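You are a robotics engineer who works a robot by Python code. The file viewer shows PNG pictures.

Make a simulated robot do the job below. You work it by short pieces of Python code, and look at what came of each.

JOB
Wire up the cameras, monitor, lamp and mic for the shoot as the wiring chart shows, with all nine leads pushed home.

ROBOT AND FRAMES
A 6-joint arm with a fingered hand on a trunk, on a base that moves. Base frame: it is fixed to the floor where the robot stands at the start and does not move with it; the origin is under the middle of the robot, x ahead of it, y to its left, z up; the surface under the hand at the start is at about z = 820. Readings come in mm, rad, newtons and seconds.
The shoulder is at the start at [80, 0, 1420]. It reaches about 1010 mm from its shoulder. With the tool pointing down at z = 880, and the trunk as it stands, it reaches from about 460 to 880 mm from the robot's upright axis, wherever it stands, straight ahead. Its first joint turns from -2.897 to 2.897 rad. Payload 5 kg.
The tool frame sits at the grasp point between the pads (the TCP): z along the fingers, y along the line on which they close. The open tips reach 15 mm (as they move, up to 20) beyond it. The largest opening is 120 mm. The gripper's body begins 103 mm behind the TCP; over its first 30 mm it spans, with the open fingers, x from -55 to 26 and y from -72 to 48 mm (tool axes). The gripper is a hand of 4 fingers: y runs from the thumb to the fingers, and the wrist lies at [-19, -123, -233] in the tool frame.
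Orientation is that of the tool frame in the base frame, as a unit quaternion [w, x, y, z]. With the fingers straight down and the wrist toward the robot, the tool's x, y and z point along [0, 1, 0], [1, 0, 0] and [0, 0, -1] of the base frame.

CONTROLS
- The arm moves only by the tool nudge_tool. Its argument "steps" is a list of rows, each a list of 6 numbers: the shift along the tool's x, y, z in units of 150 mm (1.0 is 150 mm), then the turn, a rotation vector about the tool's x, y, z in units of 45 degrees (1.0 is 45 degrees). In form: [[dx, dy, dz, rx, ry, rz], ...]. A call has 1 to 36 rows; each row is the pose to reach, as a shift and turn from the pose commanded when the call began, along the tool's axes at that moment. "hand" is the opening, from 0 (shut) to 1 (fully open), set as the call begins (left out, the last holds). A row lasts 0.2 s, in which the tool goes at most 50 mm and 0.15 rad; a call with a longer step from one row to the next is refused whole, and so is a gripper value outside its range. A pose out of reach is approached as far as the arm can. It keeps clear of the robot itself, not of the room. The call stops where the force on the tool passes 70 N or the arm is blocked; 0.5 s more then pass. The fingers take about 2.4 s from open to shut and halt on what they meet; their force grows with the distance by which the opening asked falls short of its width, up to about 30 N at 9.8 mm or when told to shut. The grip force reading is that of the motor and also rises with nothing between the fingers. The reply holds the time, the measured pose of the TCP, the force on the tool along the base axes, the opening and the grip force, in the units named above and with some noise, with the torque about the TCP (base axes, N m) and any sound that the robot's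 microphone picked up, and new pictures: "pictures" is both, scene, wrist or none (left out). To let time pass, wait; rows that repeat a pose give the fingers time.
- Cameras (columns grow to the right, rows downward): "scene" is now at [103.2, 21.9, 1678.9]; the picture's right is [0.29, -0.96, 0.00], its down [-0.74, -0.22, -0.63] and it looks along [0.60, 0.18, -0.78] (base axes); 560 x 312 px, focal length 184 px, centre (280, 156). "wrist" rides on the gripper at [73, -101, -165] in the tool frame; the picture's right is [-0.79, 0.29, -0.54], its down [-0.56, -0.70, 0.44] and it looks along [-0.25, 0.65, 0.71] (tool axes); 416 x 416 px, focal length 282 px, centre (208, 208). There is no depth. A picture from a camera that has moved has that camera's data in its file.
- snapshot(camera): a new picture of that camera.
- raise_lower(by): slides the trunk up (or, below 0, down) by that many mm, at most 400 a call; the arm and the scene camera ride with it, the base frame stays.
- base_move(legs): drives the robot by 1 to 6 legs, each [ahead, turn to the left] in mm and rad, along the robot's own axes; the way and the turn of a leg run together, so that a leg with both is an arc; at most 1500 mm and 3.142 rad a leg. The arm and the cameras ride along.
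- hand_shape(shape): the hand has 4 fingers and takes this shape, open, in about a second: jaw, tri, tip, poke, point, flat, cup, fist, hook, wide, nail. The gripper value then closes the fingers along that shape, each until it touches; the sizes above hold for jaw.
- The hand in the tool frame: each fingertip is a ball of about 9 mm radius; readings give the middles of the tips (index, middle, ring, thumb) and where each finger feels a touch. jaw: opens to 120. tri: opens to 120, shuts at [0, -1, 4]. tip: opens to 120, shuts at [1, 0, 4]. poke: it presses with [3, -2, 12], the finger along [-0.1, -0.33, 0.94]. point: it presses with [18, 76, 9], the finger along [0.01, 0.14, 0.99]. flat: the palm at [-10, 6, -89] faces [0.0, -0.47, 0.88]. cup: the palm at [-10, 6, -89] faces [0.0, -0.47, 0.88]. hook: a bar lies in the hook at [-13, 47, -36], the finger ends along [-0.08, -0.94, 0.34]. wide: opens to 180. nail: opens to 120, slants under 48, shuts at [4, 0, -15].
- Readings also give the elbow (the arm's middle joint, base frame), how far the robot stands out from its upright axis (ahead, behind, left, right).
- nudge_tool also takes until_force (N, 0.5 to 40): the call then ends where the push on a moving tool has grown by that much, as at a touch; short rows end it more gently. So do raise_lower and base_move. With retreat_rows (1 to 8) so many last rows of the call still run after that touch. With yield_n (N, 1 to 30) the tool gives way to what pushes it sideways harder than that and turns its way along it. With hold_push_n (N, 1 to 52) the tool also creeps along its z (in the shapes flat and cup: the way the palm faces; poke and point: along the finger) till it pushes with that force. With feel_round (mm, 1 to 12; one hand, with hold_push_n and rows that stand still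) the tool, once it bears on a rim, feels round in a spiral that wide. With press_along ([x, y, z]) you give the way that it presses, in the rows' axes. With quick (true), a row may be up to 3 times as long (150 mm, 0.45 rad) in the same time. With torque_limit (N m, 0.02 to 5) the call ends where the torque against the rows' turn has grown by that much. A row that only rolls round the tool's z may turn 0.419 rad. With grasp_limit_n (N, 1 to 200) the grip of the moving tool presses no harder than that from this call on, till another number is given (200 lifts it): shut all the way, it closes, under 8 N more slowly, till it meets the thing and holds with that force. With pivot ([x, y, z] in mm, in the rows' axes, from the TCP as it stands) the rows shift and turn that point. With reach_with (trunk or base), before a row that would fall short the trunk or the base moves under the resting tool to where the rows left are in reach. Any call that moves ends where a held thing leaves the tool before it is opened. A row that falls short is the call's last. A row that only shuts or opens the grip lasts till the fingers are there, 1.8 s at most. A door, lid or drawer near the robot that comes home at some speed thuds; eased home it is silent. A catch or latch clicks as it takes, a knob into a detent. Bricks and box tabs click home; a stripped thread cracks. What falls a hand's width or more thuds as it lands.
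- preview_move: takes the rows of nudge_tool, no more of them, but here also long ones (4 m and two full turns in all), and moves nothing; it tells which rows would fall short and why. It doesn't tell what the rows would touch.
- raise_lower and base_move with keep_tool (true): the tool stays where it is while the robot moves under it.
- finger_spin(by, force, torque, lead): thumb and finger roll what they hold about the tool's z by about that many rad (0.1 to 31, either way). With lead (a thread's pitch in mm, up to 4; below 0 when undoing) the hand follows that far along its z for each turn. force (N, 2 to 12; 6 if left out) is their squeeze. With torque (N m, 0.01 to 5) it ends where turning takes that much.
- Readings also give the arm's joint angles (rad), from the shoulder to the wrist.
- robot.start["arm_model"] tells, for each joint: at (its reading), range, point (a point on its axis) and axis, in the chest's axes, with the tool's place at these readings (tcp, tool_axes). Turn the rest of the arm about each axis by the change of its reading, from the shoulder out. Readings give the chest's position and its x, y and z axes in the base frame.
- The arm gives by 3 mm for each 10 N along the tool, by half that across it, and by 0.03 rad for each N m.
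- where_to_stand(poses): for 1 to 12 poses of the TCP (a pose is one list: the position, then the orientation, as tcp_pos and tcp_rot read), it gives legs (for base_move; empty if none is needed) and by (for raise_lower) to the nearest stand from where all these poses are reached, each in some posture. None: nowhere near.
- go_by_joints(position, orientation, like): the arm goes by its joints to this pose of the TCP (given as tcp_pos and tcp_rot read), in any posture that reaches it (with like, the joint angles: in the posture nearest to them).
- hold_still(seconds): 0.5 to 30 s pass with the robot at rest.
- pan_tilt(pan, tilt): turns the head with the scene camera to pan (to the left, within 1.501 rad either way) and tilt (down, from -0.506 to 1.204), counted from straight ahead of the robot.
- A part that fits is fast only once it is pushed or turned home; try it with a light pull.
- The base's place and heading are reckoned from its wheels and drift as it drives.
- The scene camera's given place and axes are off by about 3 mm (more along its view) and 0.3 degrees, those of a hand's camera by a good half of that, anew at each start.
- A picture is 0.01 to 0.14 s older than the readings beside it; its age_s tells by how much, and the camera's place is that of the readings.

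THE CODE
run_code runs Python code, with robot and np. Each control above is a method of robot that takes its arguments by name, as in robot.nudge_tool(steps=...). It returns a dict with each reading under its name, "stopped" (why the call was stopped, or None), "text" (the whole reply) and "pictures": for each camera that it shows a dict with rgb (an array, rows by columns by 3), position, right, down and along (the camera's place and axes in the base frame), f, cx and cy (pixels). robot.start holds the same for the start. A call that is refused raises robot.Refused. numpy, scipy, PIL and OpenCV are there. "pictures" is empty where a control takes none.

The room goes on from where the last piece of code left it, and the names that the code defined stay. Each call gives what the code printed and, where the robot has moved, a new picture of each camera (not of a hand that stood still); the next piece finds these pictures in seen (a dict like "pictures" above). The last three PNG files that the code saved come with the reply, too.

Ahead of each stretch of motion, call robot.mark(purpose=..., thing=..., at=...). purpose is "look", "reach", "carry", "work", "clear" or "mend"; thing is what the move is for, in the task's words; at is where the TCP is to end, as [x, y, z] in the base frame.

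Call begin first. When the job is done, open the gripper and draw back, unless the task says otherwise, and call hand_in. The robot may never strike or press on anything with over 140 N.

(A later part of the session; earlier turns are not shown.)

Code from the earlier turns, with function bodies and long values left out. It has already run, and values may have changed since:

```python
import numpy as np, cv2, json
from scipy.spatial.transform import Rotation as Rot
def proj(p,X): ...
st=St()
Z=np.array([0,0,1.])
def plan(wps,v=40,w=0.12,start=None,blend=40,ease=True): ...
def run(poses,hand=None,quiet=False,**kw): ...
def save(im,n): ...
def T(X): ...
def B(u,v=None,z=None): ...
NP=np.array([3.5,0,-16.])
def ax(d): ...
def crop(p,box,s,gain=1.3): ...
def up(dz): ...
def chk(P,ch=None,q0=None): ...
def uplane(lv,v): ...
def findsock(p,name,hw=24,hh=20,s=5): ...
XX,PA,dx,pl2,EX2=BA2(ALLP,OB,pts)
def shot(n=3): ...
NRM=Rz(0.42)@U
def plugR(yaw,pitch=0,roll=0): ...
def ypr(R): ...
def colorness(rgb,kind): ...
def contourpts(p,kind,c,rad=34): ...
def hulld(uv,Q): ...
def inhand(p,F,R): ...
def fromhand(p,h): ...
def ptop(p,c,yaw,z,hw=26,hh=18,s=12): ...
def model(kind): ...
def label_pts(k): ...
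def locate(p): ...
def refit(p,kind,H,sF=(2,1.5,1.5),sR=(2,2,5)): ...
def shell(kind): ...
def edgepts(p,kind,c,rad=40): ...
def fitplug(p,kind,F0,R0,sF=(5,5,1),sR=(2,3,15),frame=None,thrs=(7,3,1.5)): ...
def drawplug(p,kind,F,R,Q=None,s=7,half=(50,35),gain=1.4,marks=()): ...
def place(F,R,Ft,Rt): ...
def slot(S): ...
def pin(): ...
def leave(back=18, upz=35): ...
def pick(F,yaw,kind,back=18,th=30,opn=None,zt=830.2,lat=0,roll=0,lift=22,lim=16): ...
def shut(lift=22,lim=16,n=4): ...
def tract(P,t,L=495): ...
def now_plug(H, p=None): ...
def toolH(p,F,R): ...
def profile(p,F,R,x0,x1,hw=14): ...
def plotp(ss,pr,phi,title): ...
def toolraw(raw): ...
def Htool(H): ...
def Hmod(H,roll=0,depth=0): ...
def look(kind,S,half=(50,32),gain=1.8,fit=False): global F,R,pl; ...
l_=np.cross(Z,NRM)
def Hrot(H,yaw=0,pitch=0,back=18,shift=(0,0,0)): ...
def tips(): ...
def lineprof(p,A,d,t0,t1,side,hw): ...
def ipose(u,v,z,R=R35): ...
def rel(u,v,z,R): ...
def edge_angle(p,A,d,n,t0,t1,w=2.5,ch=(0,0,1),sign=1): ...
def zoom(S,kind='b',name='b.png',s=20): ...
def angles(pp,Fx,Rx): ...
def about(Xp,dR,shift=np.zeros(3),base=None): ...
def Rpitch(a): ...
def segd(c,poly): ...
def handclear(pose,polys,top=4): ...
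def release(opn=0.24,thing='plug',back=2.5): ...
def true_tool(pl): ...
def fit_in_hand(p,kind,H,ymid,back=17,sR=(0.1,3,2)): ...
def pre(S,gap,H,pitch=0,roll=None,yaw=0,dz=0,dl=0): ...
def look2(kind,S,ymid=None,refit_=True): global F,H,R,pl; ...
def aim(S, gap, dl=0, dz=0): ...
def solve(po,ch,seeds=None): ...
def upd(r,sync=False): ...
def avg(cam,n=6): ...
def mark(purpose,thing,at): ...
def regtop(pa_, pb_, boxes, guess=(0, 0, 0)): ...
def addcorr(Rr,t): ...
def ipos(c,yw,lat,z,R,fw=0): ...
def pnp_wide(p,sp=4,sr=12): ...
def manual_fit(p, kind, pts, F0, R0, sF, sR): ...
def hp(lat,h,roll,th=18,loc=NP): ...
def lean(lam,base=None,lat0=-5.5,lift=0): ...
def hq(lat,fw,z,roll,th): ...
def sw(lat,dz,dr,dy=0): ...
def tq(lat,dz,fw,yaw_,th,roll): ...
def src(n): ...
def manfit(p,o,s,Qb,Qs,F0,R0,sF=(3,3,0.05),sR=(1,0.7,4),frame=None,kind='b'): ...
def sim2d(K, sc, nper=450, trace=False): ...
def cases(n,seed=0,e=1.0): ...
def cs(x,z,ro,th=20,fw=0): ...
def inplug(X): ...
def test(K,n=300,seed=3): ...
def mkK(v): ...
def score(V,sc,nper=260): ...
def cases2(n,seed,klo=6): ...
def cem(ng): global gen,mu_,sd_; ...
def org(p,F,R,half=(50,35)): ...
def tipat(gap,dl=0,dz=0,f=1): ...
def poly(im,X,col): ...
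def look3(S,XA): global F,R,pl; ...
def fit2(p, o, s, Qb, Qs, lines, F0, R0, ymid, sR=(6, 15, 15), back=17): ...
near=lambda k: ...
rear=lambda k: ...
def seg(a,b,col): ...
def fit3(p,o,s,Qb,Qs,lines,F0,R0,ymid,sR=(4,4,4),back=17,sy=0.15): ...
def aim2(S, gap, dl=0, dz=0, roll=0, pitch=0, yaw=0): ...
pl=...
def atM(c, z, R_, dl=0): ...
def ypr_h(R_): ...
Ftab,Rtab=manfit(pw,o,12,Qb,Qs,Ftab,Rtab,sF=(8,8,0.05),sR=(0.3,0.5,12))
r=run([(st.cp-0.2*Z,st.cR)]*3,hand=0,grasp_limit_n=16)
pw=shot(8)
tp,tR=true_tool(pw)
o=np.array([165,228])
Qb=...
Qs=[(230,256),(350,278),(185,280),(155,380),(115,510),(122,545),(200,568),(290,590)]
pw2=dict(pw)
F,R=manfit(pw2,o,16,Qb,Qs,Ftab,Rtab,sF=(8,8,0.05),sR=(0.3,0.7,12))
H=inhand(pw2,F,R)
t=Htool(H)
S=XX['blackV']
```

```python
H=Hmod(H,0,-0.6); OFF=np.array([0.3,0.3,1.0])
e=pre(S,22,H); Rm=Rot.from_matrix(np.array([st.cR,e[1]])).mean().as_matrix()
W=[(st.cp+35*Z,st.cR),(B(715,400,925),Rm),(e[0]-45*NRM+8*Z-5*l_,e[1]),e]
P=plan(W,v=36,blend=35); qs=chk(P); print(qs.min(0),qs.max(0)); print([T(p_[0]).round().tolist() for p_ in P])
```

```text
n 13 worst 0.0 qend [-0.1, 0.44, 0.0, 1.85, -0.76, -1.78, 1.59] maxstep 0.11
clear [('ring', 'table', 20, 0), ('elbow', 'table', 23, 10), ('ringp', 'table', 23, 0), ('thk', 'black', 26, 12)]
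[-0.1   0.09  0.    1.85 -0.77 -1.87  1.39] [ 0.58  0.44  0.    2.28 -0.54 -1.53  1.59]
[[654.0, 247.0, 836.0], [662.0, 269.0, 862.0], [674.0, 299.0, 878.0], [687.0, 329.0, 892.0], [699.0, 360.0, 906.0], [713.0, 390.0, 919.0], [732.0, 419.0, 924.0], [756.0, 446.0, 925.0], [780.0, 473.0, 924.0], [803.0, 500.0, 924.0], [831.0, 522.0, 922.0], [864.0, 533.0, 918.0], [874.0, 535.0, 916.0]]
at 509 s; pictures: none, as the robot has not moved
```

```python
mark('carry','blue lead plug to BLACK CAMERA VIDEO',e[0])
r=run(P); print(r['fingertips'])
look('b',S); zoom(S); tp,tR=true_tool(pl); OFF=st.cp-tp; print(OFF)
```

```text
clock: 511.9 | tcp_pos: [923.6, 434.3, 914.5] | contact_force: [0.8, -0.5, -0.4] | ft_torque: [0.01, 0.0, 0.01] | width: 13.5 | finger_force: 16.2 | touch: [[0.9, 8.9, -10.3], -, -, [1.5, -10.8, -11.2]] | joint angles: [-0.098, 0.447, 0.0, 1.838, -0.764, -1.773, 1.597] | joints allow a turn about the tool's z of: [0.349, -3.491]
[[5.2, 14.5, -14.5], [-11.2, -2.1, -69.5], [-33.3, -5.2, -77.9], [2.2, -16.9, -16.8]]
pnp n 17 med err 0.32 x [-0.17 -0.31  0.23 -0.48  1.15 -0.11]
plug [885.6 533.8 923.3] [ 0.31 -0.03 -0.18] to go: along 21.7 left 1.8 up 0.9
[0.16 2.11 1.92]
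at 512 s; pictures: scene, wrist, a.png, b.png
```

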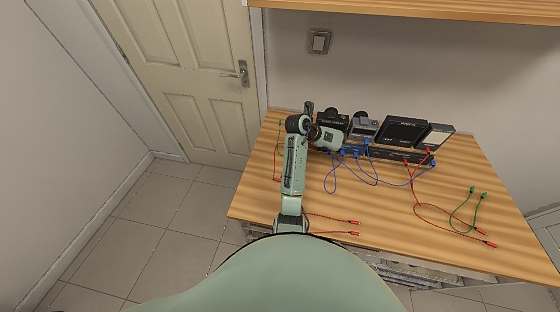

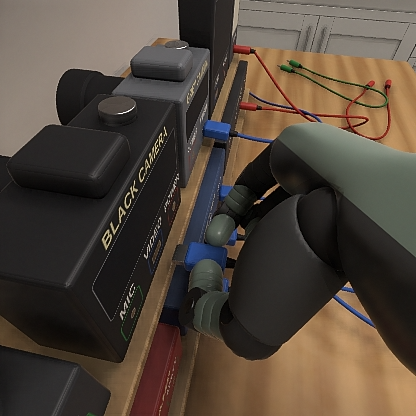

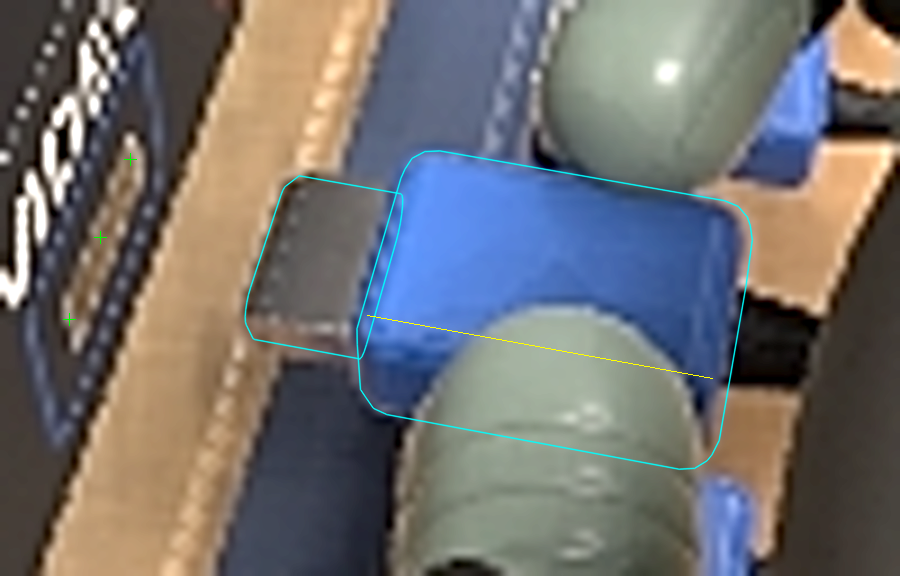

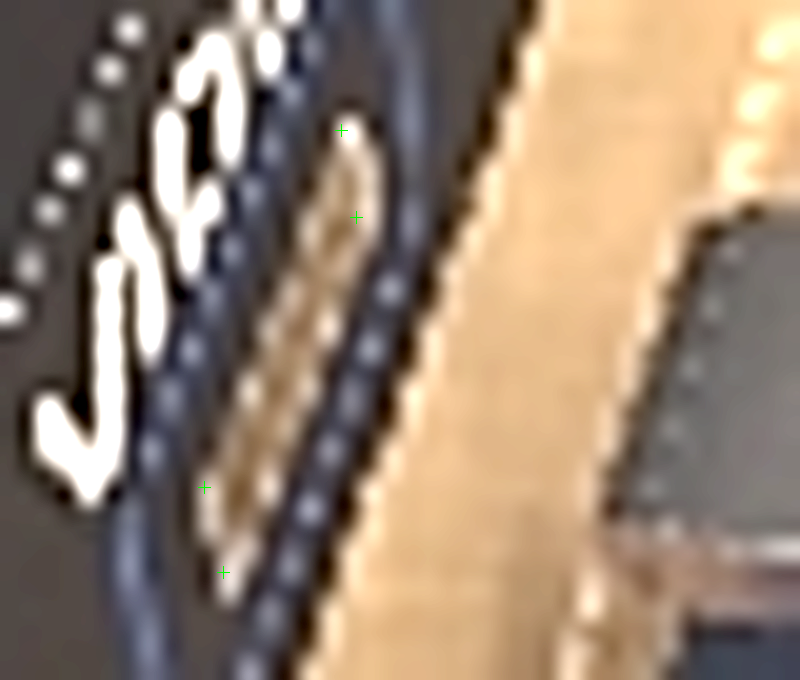

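```python
for e_ in (NRM,l_,Z): print(proj(pl,S+e_)-proj(pl,S))
S=XX['blackV']+0.2*l_
e=aim2(S,12,dl=0.0); print((e[0]-st.cp)@np.array([NRM,l_,Z]).T, np.degrees(Rot.from_matrix(e[1]@st.cR.T).as_rotvec()))
e=(e[0],st.cR)
mark('carry','blue lead plug to BLACK CAMERA VIDEO',e[0])
r=run([((st.cp+e[0])/2+0.5*(e[0]-st.cp-((e[0]-st.cp)@NRM)*NRM),e[1]),e],quiet=True)
look('b',S); zoom(S)
```

```text
[-1.39 -0.25]
[-0.45  1.19]
[-0.16 -0.82]
[9.7  1.96 0.93] [ 0.18 -0.04  0.11]
pnp n 10 med err 0.47 x [-0.49 -0.78  0.27 -2.05  0.74 -1.08]
plug [894.7 535.8 924.8] [ 0.3   0.23 -0.25] to go: along 12.6 left -0.0 up -0.6
at 513 s; pictures: scene, wrist, a.png, b.png
```

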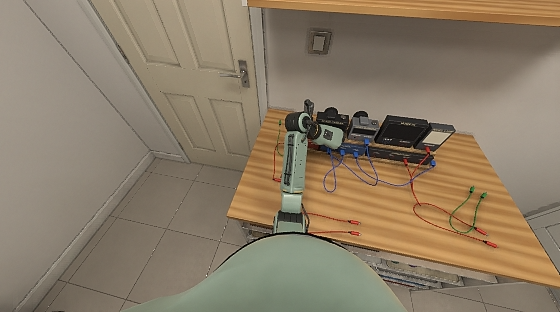

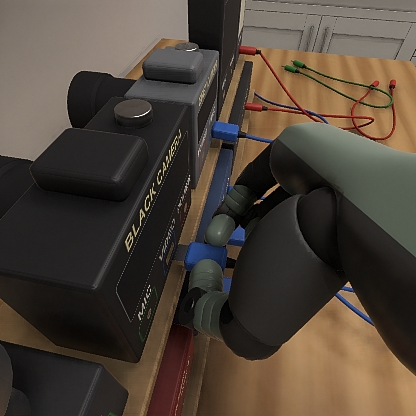

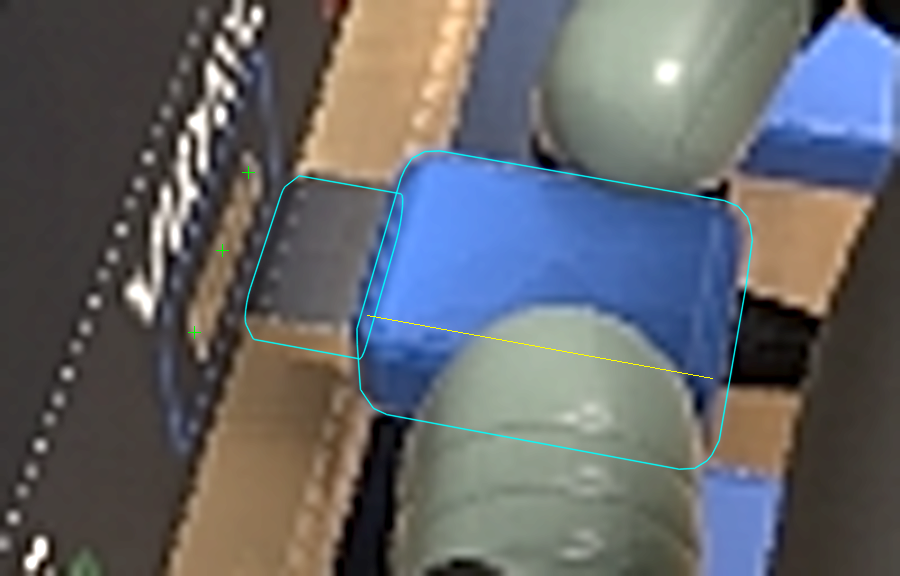

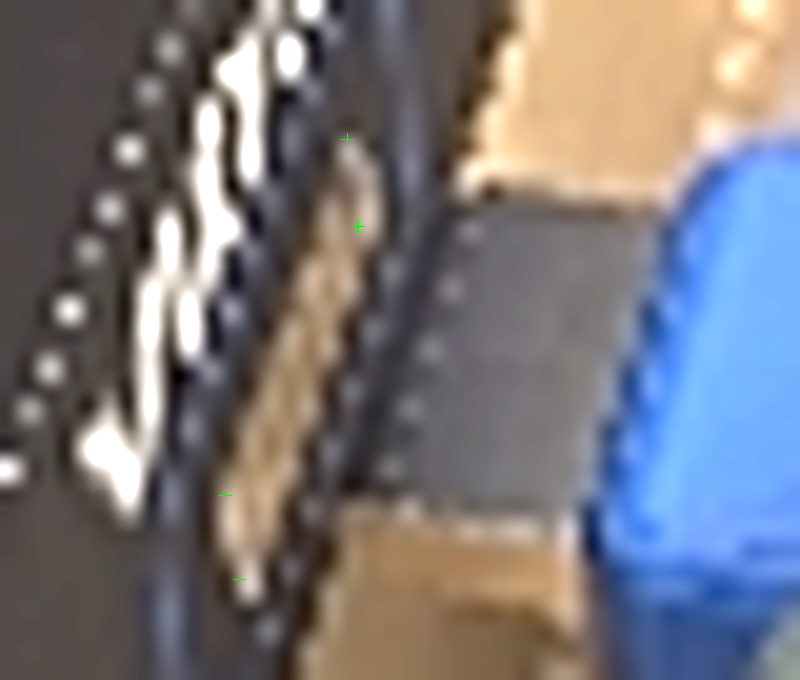

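```python
b0=st.cp-0.4*Z+0.1*l_; mark('work','push the blue plug into BLACK CAMERA VIDEO',b0+12.6*NRM)
r=run([(b0+d*NRM,st.cR) for d in (1,3,5,7,9)],until_force=3.5)
look('b',S); zoom(S)
```

```text
STOPPED stopped in row 4: the force on the tool changed by as much as was asked; the commanded pose now lies on the row's line, as far along as the tool got
clock: 514.2 | tcp_pos: [935.5, 435.1, 914.9] | contact_force: [-0.1, 0.2, -1.5] | ft_torque: [0.0, 0.01, 0.01] | width: 13.4 | finger_force: 15.6 | touch: [[1.3, 9.2, -10.7], -, -, [0.2, -9.6, -11.4]] | joint angles: [-0.096, 0.473, 0.0, 1.798, -0.759, -1.759, 1.609] | joints allow a turn about the tool's z of: [0.349, -3.491] | stopped in row 4: the force on the tool changed by as much as was asked; the commanded pose now lies on the row's line, as far along as the tool got
pnp n 11 med err 0.21 x [-0.12 -1.06 -0.12 -1.77  1.06  0.32]
plug [898.2 534.5 924.5] [ 0.29  0.13 -0.19] to go: along 9.1 left 1.2 up -0.3
at 514 s; pictures: scene, wrist, a.png, b.png
```

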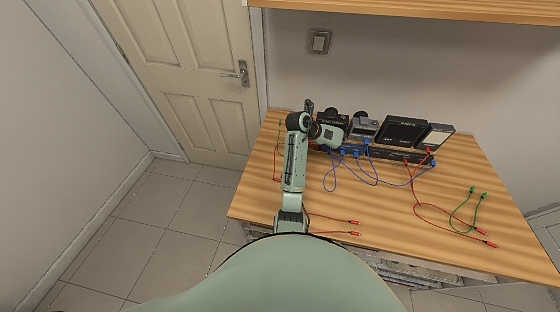

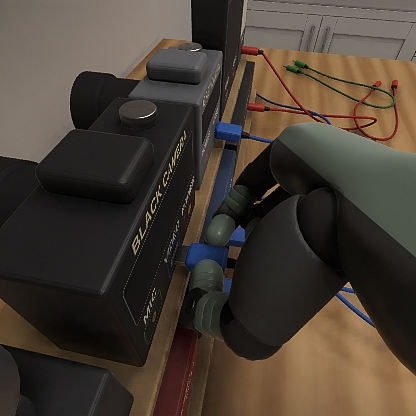

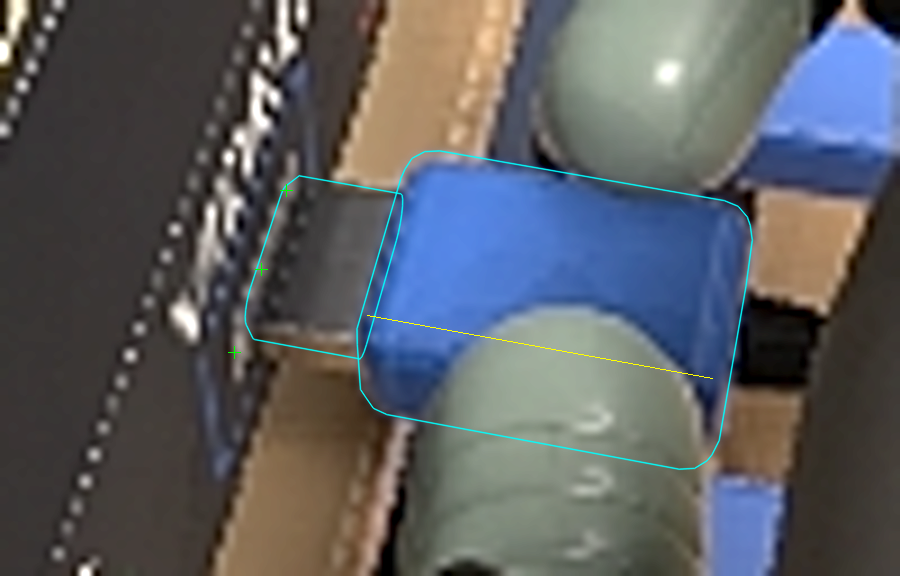

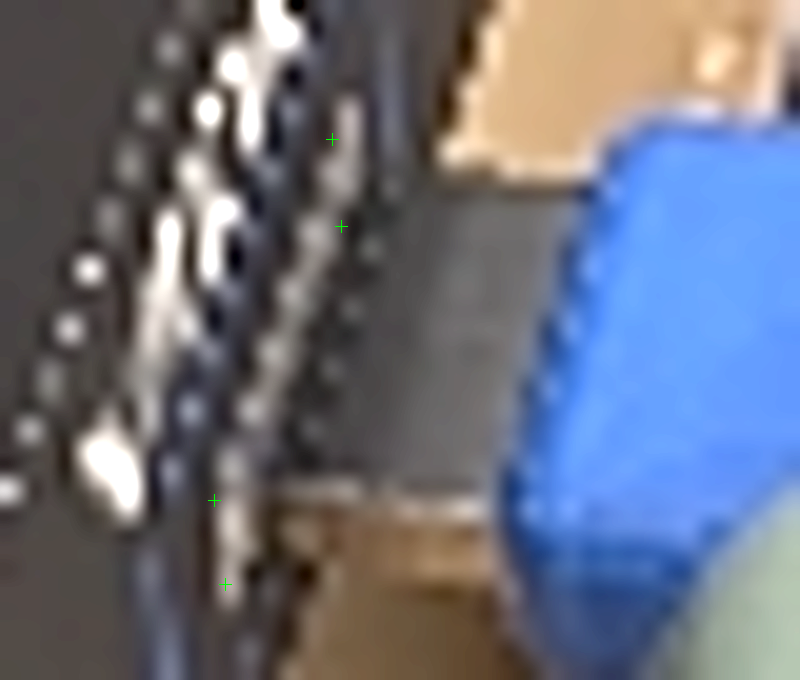

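```python
pl=locate(shot(10)); c_=proj(pl,S); o=np.array([int(c_[0])-12,int(c_[1])-19]); box=(o[0],o[1],o[0]+36,o[1]+38)
im=crop(pl,box,22,3.0); im2=im.copy(); F,R=fromhand(pl,H)
poly=lambda X,col: cv2.polylines(im2,[np.round((X-o)*22*16).astype(np.int32)],True,col,1,cv2.LINE_AA,4)
poly(proj(pl,np.array([S+a*l_+b*Z-0.5*NRM for a,b in ((8.2,3.3),(-8.2,3.3),(-8.2,-3.3),(8.2,-3.3))])),(0,255,0))
poly(proj(pl,np.array([S+a*l_+b*Z for a,b in ((15.5,11),(-15.5,11),(-15.5,-11),(15.5,-11))])),(255,0,0))
for M in (model('b'),shell('b')): poly(cv2.convexHull(proj(pl,F+M@R.T).astype(np.float32))[:,0],(0,255,255))
save(np.hstack([im,im2]),'a.png'); print(o)
for e_ in (NRM,l_,Z): print(proj(pl,S+e_)-proj(pl,S))
```

```text
pnp n 11 med err 0.2 x [-0.12 -0.95 -0.1  -2.08  1.    0.12]
[161 235]
[-1.4  -0.25]
[-0.39  1.2 ]
[-0.1  -0.81]
at 514 s; pictures: a.png
```

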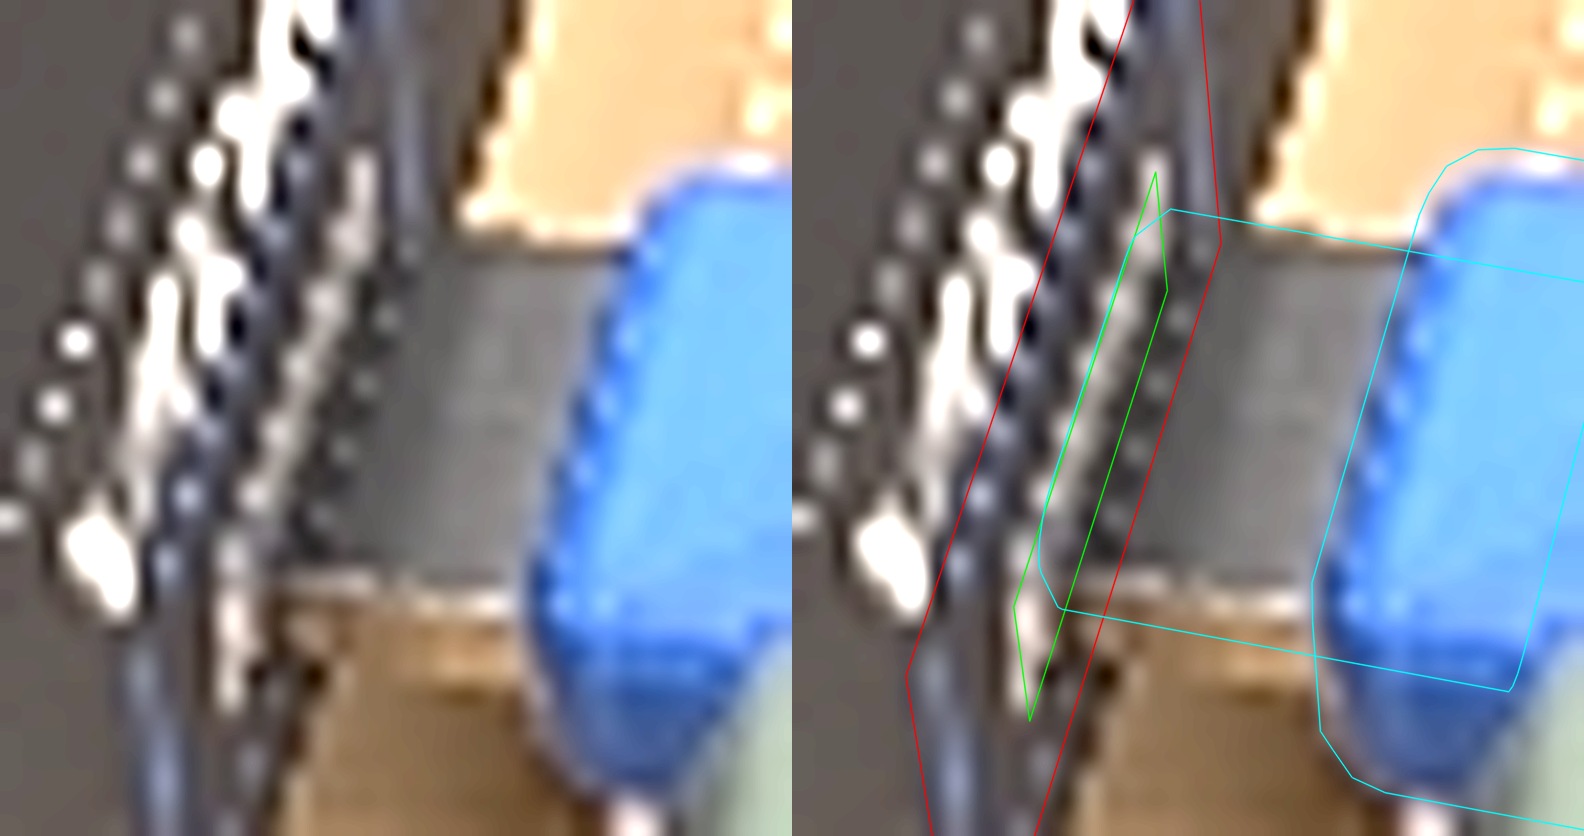

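```python
def mouth(S,name='a.png',gain=3.0):
    global pl,F,R
    pl=locate(shot(10)); c_=proj(pl,S); o=np.array([int(c_[0])-12,int(c_[1])-19]); box=(o[0],o[1],o[0]+36,o[1]+38)
    im=crop(pl,box,22,gain); im2=im.copy(); F,R=fromhand(pl,H); d=S-F; print(ypr(R),'to go: along %.1f left %.1f up %.1f'%(d@NRM,d@l_,d[2]))
    poly=lambda X,col: cv2.polylines(im2,[np.round((X-o)*22*16).astype(np.int32)],True,col,1,cv2.LINE_AA,4)
    poly(proj(pl,np.array([S+a*l_+b*Z-0.5*NRM for a,b in ((8.2,3.3),(-8.2,3.3),(-8.2,-3.3),(8.2,-3.3))])),(0,255,0))
    for M in (model('b'),shell('b')): poly(cv2.convexHull(proj(pl,F+M@R.T).astype(np.float32))[:,0],(0,255,255))
    save(np.hstack([im,im2]),name)
b0=st.cp+0.5*l_-0.35*Z
r=run([(b0+d*NRM,st.cR) for d in (-0.3,1,2.5,4,5.5)],until_force=5)
mouth(S,'b.png'); save(drawplug(pl,'b',F,R,marks=slot(S),half=(50,32),gain=1.8,s=9),'a.png')
```

```text
STOPPED stopped in row 5: the force on the tool changed by as much as was asked; the commanded pose now lies on the row's line, as far along as the tool got
clock: 515.8 | tcp_pos: [937.0, 436.4, 916.0] | contact_force: [-3.4, 0.3, 0.4] | ft_torque: [0.01, -0.03, 0.03] | width: 13.5 | finger_force: 16.3 | touch: [[1.0, 9.3, -11.8], -, -, [0.2, -10.0, -12.0]] | joint angles: [-0.098, 0.476, 0.0, 1.792, -0.761, -1.759, 1.611] | joints allow a turn about the tool's z of: [0.349, -3.491] | stopped in row 5: the force on the tool changed by as much as was asked; the commanded pose now lies on the row's line, as far along as the tool got
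pnp n 9 med err 0.18 x [-0.25 -0.43  0.16 -1.98  0.48 -0.83]
[ 0.3   0.1  -0.25] to go: along 8.5 left -0.3 up -1.7
at 516 s; pictures: scene, wrist, b.png, a.png
```

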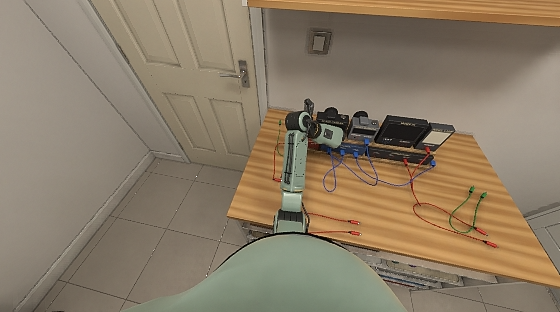

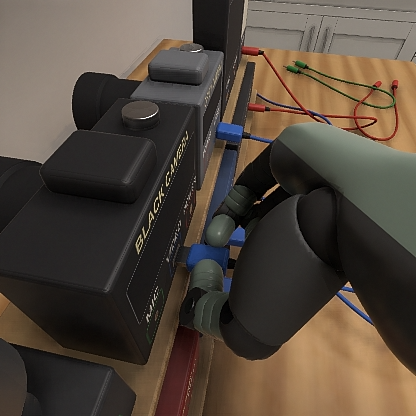

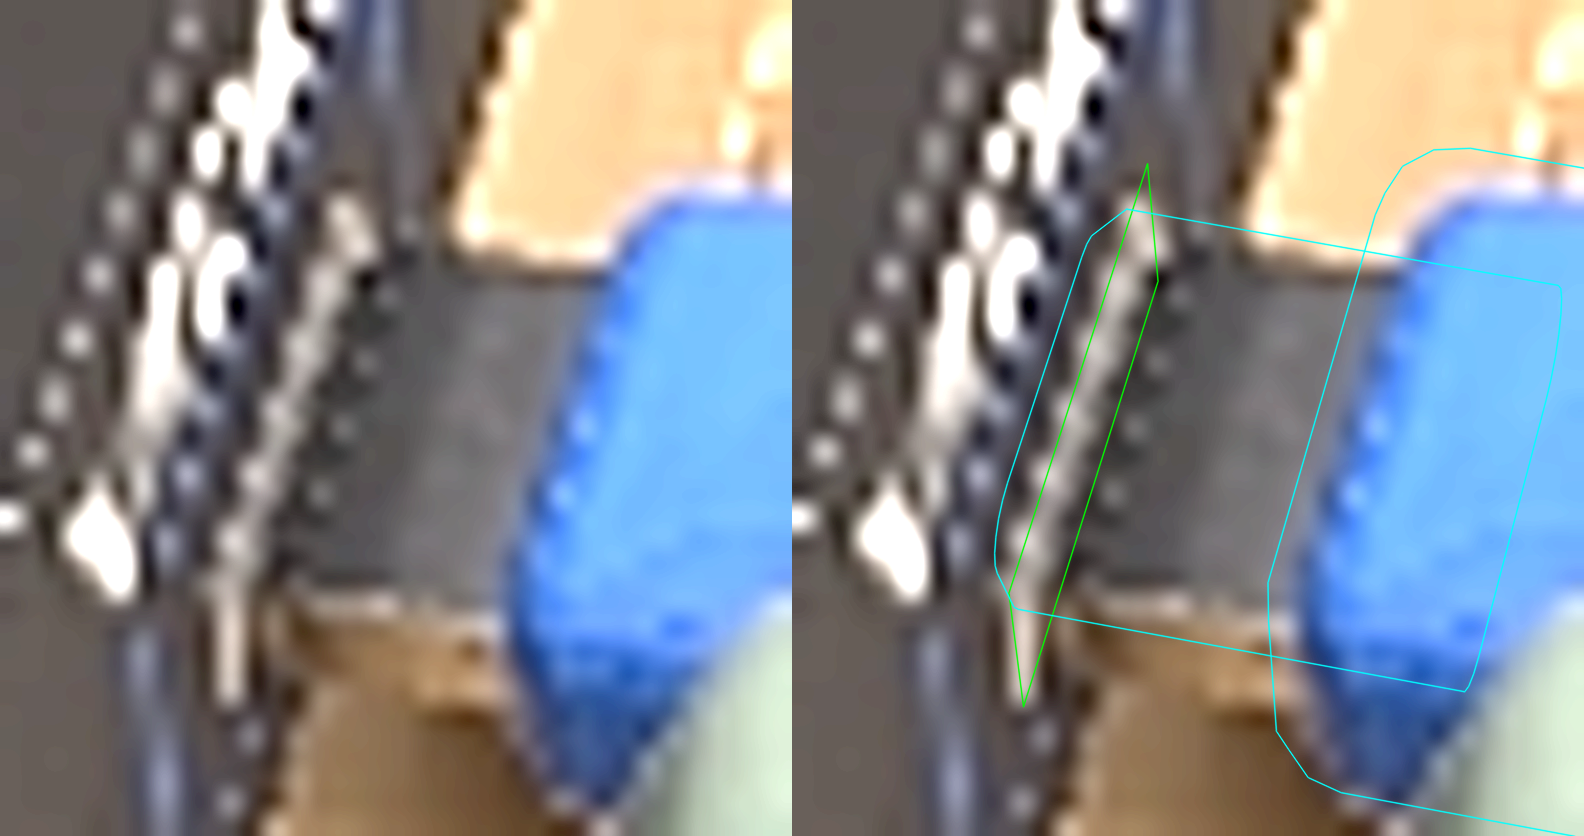

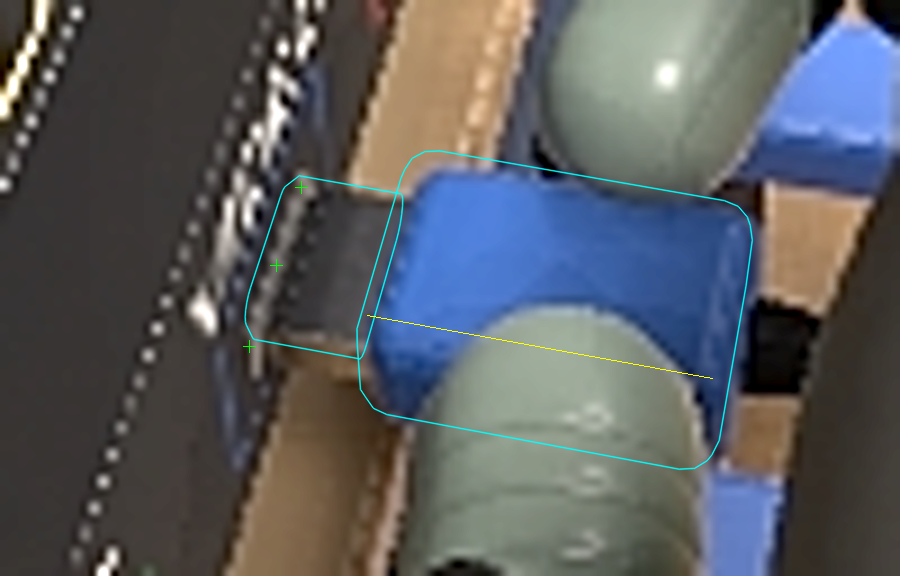

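```python
b0=st.cp.copy()
P=[(b0-a*l_-b*Z,st.cR) for a,b in ((0.3,0.1),(0.6,0.25),(0.85,0.5),(1.1,0.8),(1.3,1.1),(1.3,1.1))]
r=run(P,hold_push_n=2.5,press_along=ax(NRM))
mouth(S,'b.png'); save(drawplug(pl,'b',F,R,marks=slot(S),half=(50,32),gain=1.8,s=9),'a.png')
```

```text
clock: 517.1 | tcp_pos: [937.4, 434.1, 915.0] | contact_force: [-3.1, 0.1, 0.5] | ft_torque: [0.01, -0.02, 0.06] | width: 13.5 | finger_force: 16.0 | touch: [[0.9, 10.0, -11.1], -, -, [1.1, -9.2, -11.0]] | joint angles: [-0.096, 0.475, 0.0, 1.792, -0.757, -1.756, 1.611] | joints allow a turn about the tool's z of: [0.349, -3.491]
pnp n 10 med err 0.23 x [ 0.08 -1.61  0.02 -1.78 -0.32  0.26]
[ 0.37  0.27 -0.14] to go: along 8.3 left 1.0 up -0.9
at 517 s; pictures: scene, wrist, b.png, a.png
```

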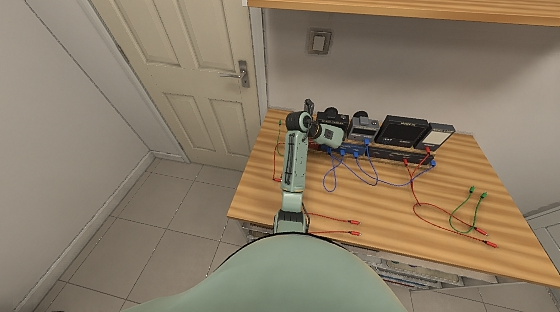

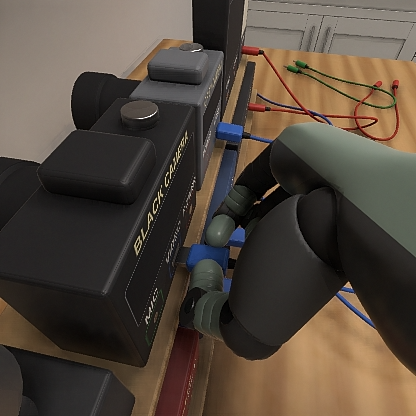

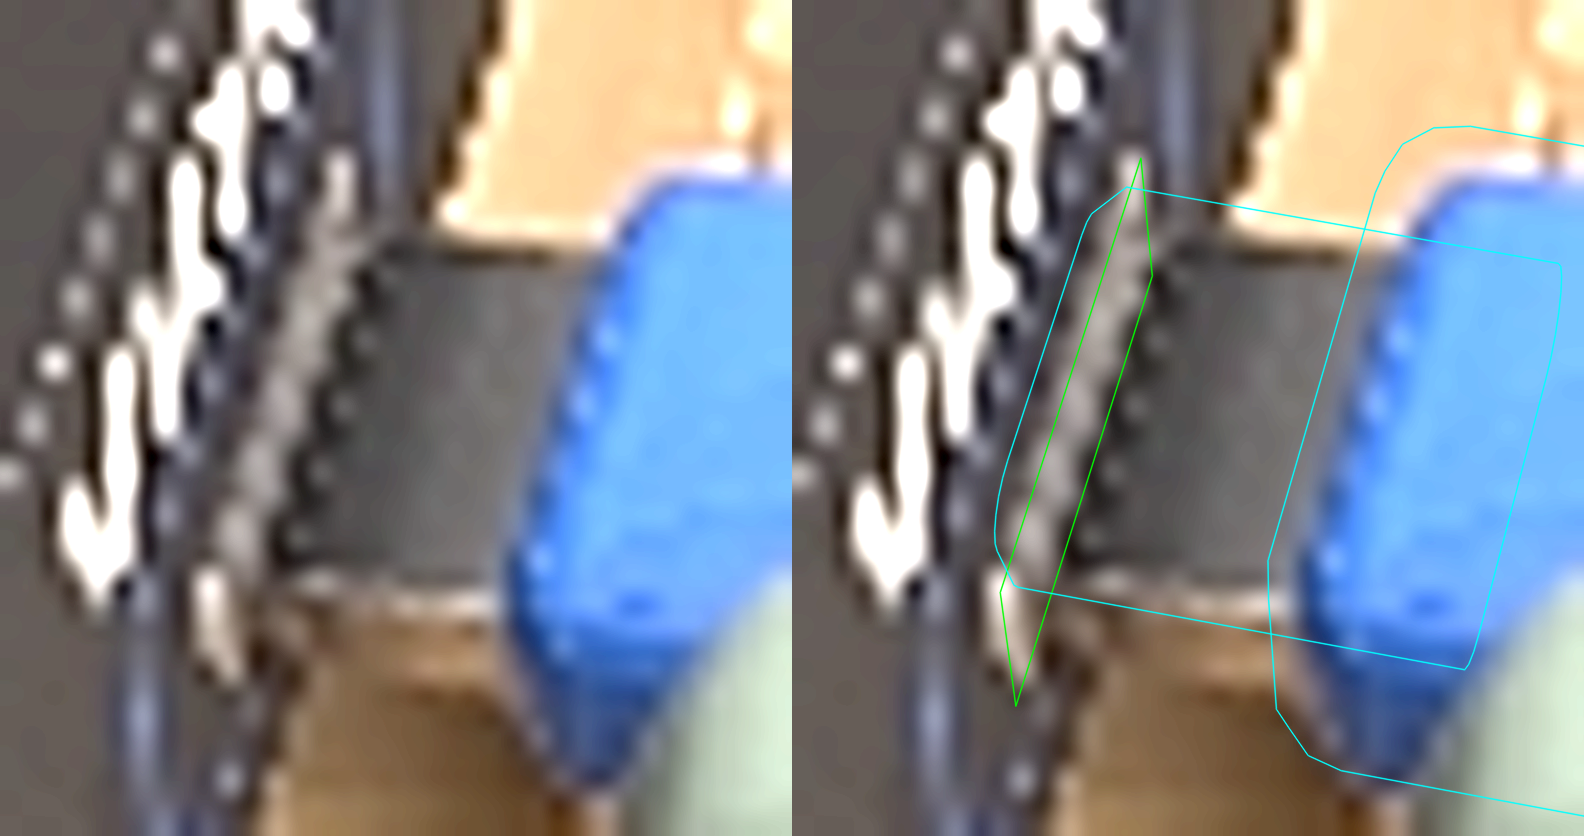

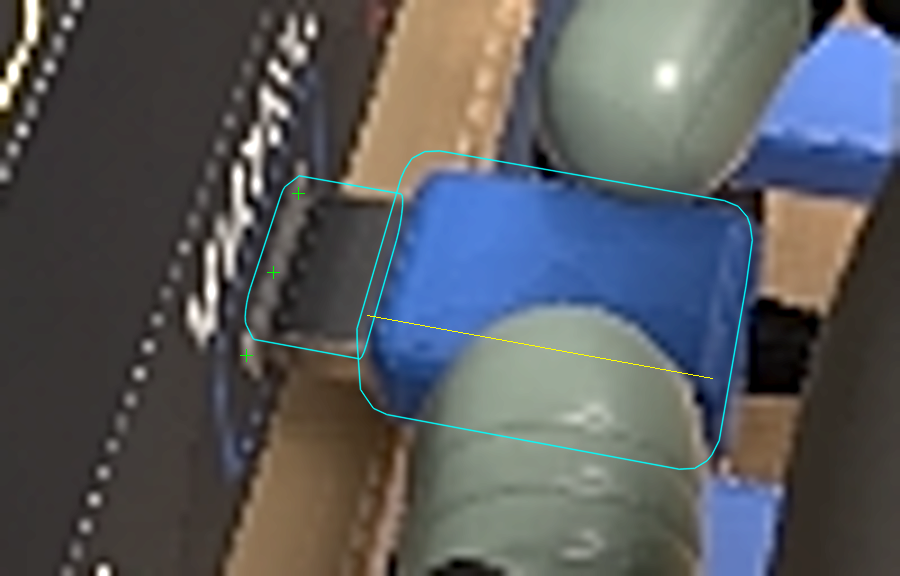

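```python
b0=st.cp.copy()
P=[(b0+a*l_+b*Z,st.cR) for a,b in ((0.4,0.5),(0.8,1.0),(1.1,1.5),(1.35,1.95),(1.6,2.4),(1.7,2.6),(1.7,2.6))]
r=run(P,hold_push_n=2.5,press_along=ax(NRM))
mouth(S,'b.png'); save(drawplug(pl,'b',F,R,marks=slot(S),half=(50,32),gain=1.8,s=9),'a.png')
```

```text
clock: 518.8 | tcp_pos: [936.5, 434.4, 918.6] | contact_force: [-3.5, -0.6, -0.7] | ft_torque: [-0.03, -0.01, -0.01] | width: 13.4 | finger_force: 15.8 | touch: [[1.1, 9.2, -9.9], -, -, [1.5, -9.3, -11.4]] | joint angles: [-0.098, 0.478, 0.0, 1.794, -0.761, -1.763, 1.607] | joints allow a turn about the tool's z of: [0.349, -3.491]
pnp n 9 med err 0.11 x [-0.25  0.29  0.05 -0.9   1.01  0.23]
[ 0.34  0.06 -0.19] to go: along 8.4 left -0.0 up -2.9
at 519 s; pictures: scene, wrist, b.png, a.png
```

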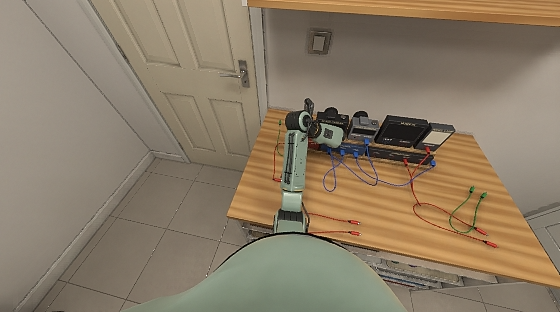

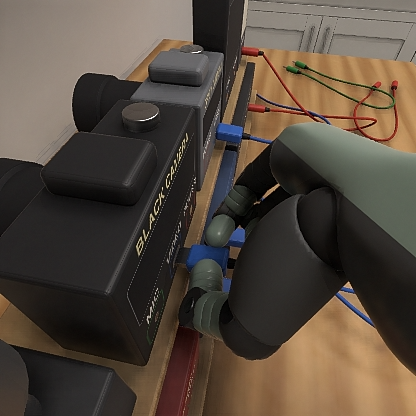

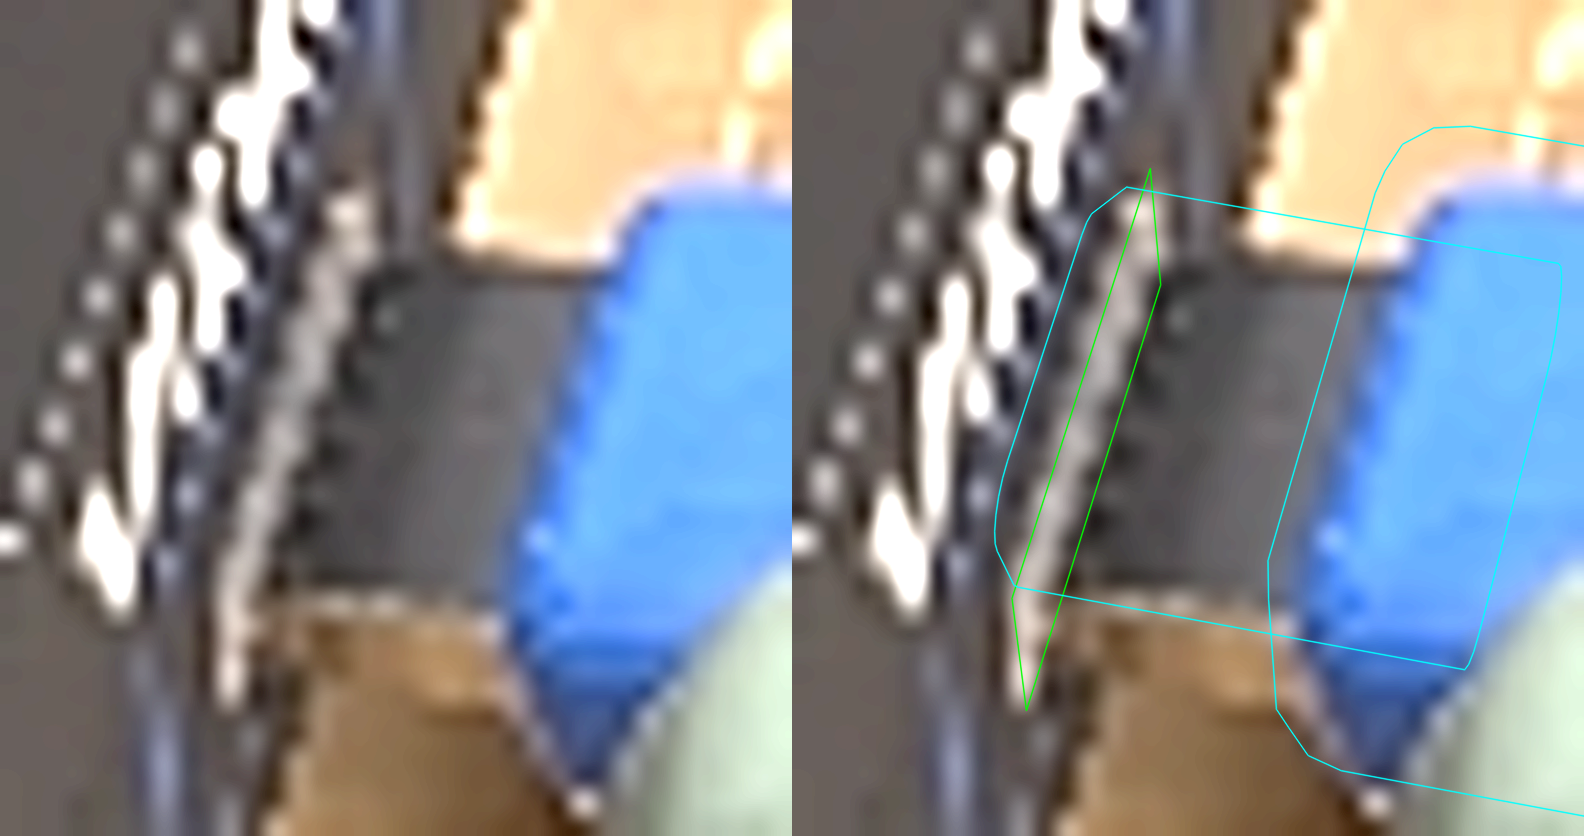

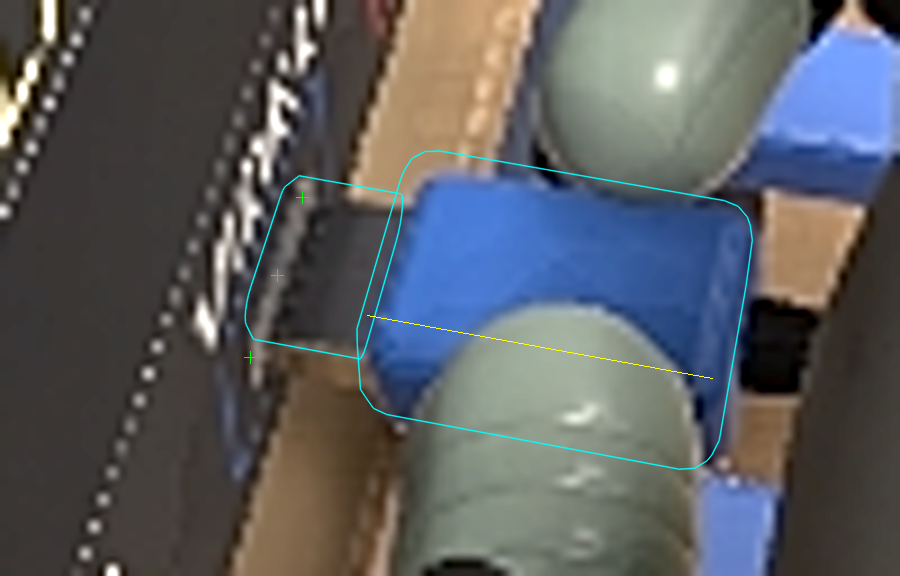

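```python
b0=st.cp.copy()
mark('mend','blue lead plug to BLACK CAMERA VIDEO',b0-2.6*NRM+0.6*l_+1.8*Z)
r=run([(b0-2.2*NRM,st.cR),(b0-2.6*NRM+0.6*l_+1.8*Z,st.cR)])
mouth(S,'b.png'); o=np.array([168,230]); save(crop(pl,(168,230,240,282),16,2.6),'a.png')
```

```text
clock: 519.5 | tcp_pos: [935.2, 435.9, 918.7] | contact_force: [0.2, -0.2, 0.1] | ft_torque: [-0.06, -0.01, 0.0] | width: 13.2 | finger_force: 16.0 | touch: [[1.3, 8.5, -10.9], -, -, [1.5, -10.1, -11.8]] | joint angles: [-0.101, 0.475, 0.0, 1.805, -0.763, -1.77, 1.604] | joints allow a turn about the tool's z of: [0.349, -3.491]
pnp n 12 med err 0.15 x [-0.2  -0.55  0.4  -3.35 -0.31 -0.8 ]
[ 0.3   0.23 -0.37] to go: along 10.6 left -0.9 up -4.1
at 520 s; pictures: scene, wrist, b.png, a.png
```

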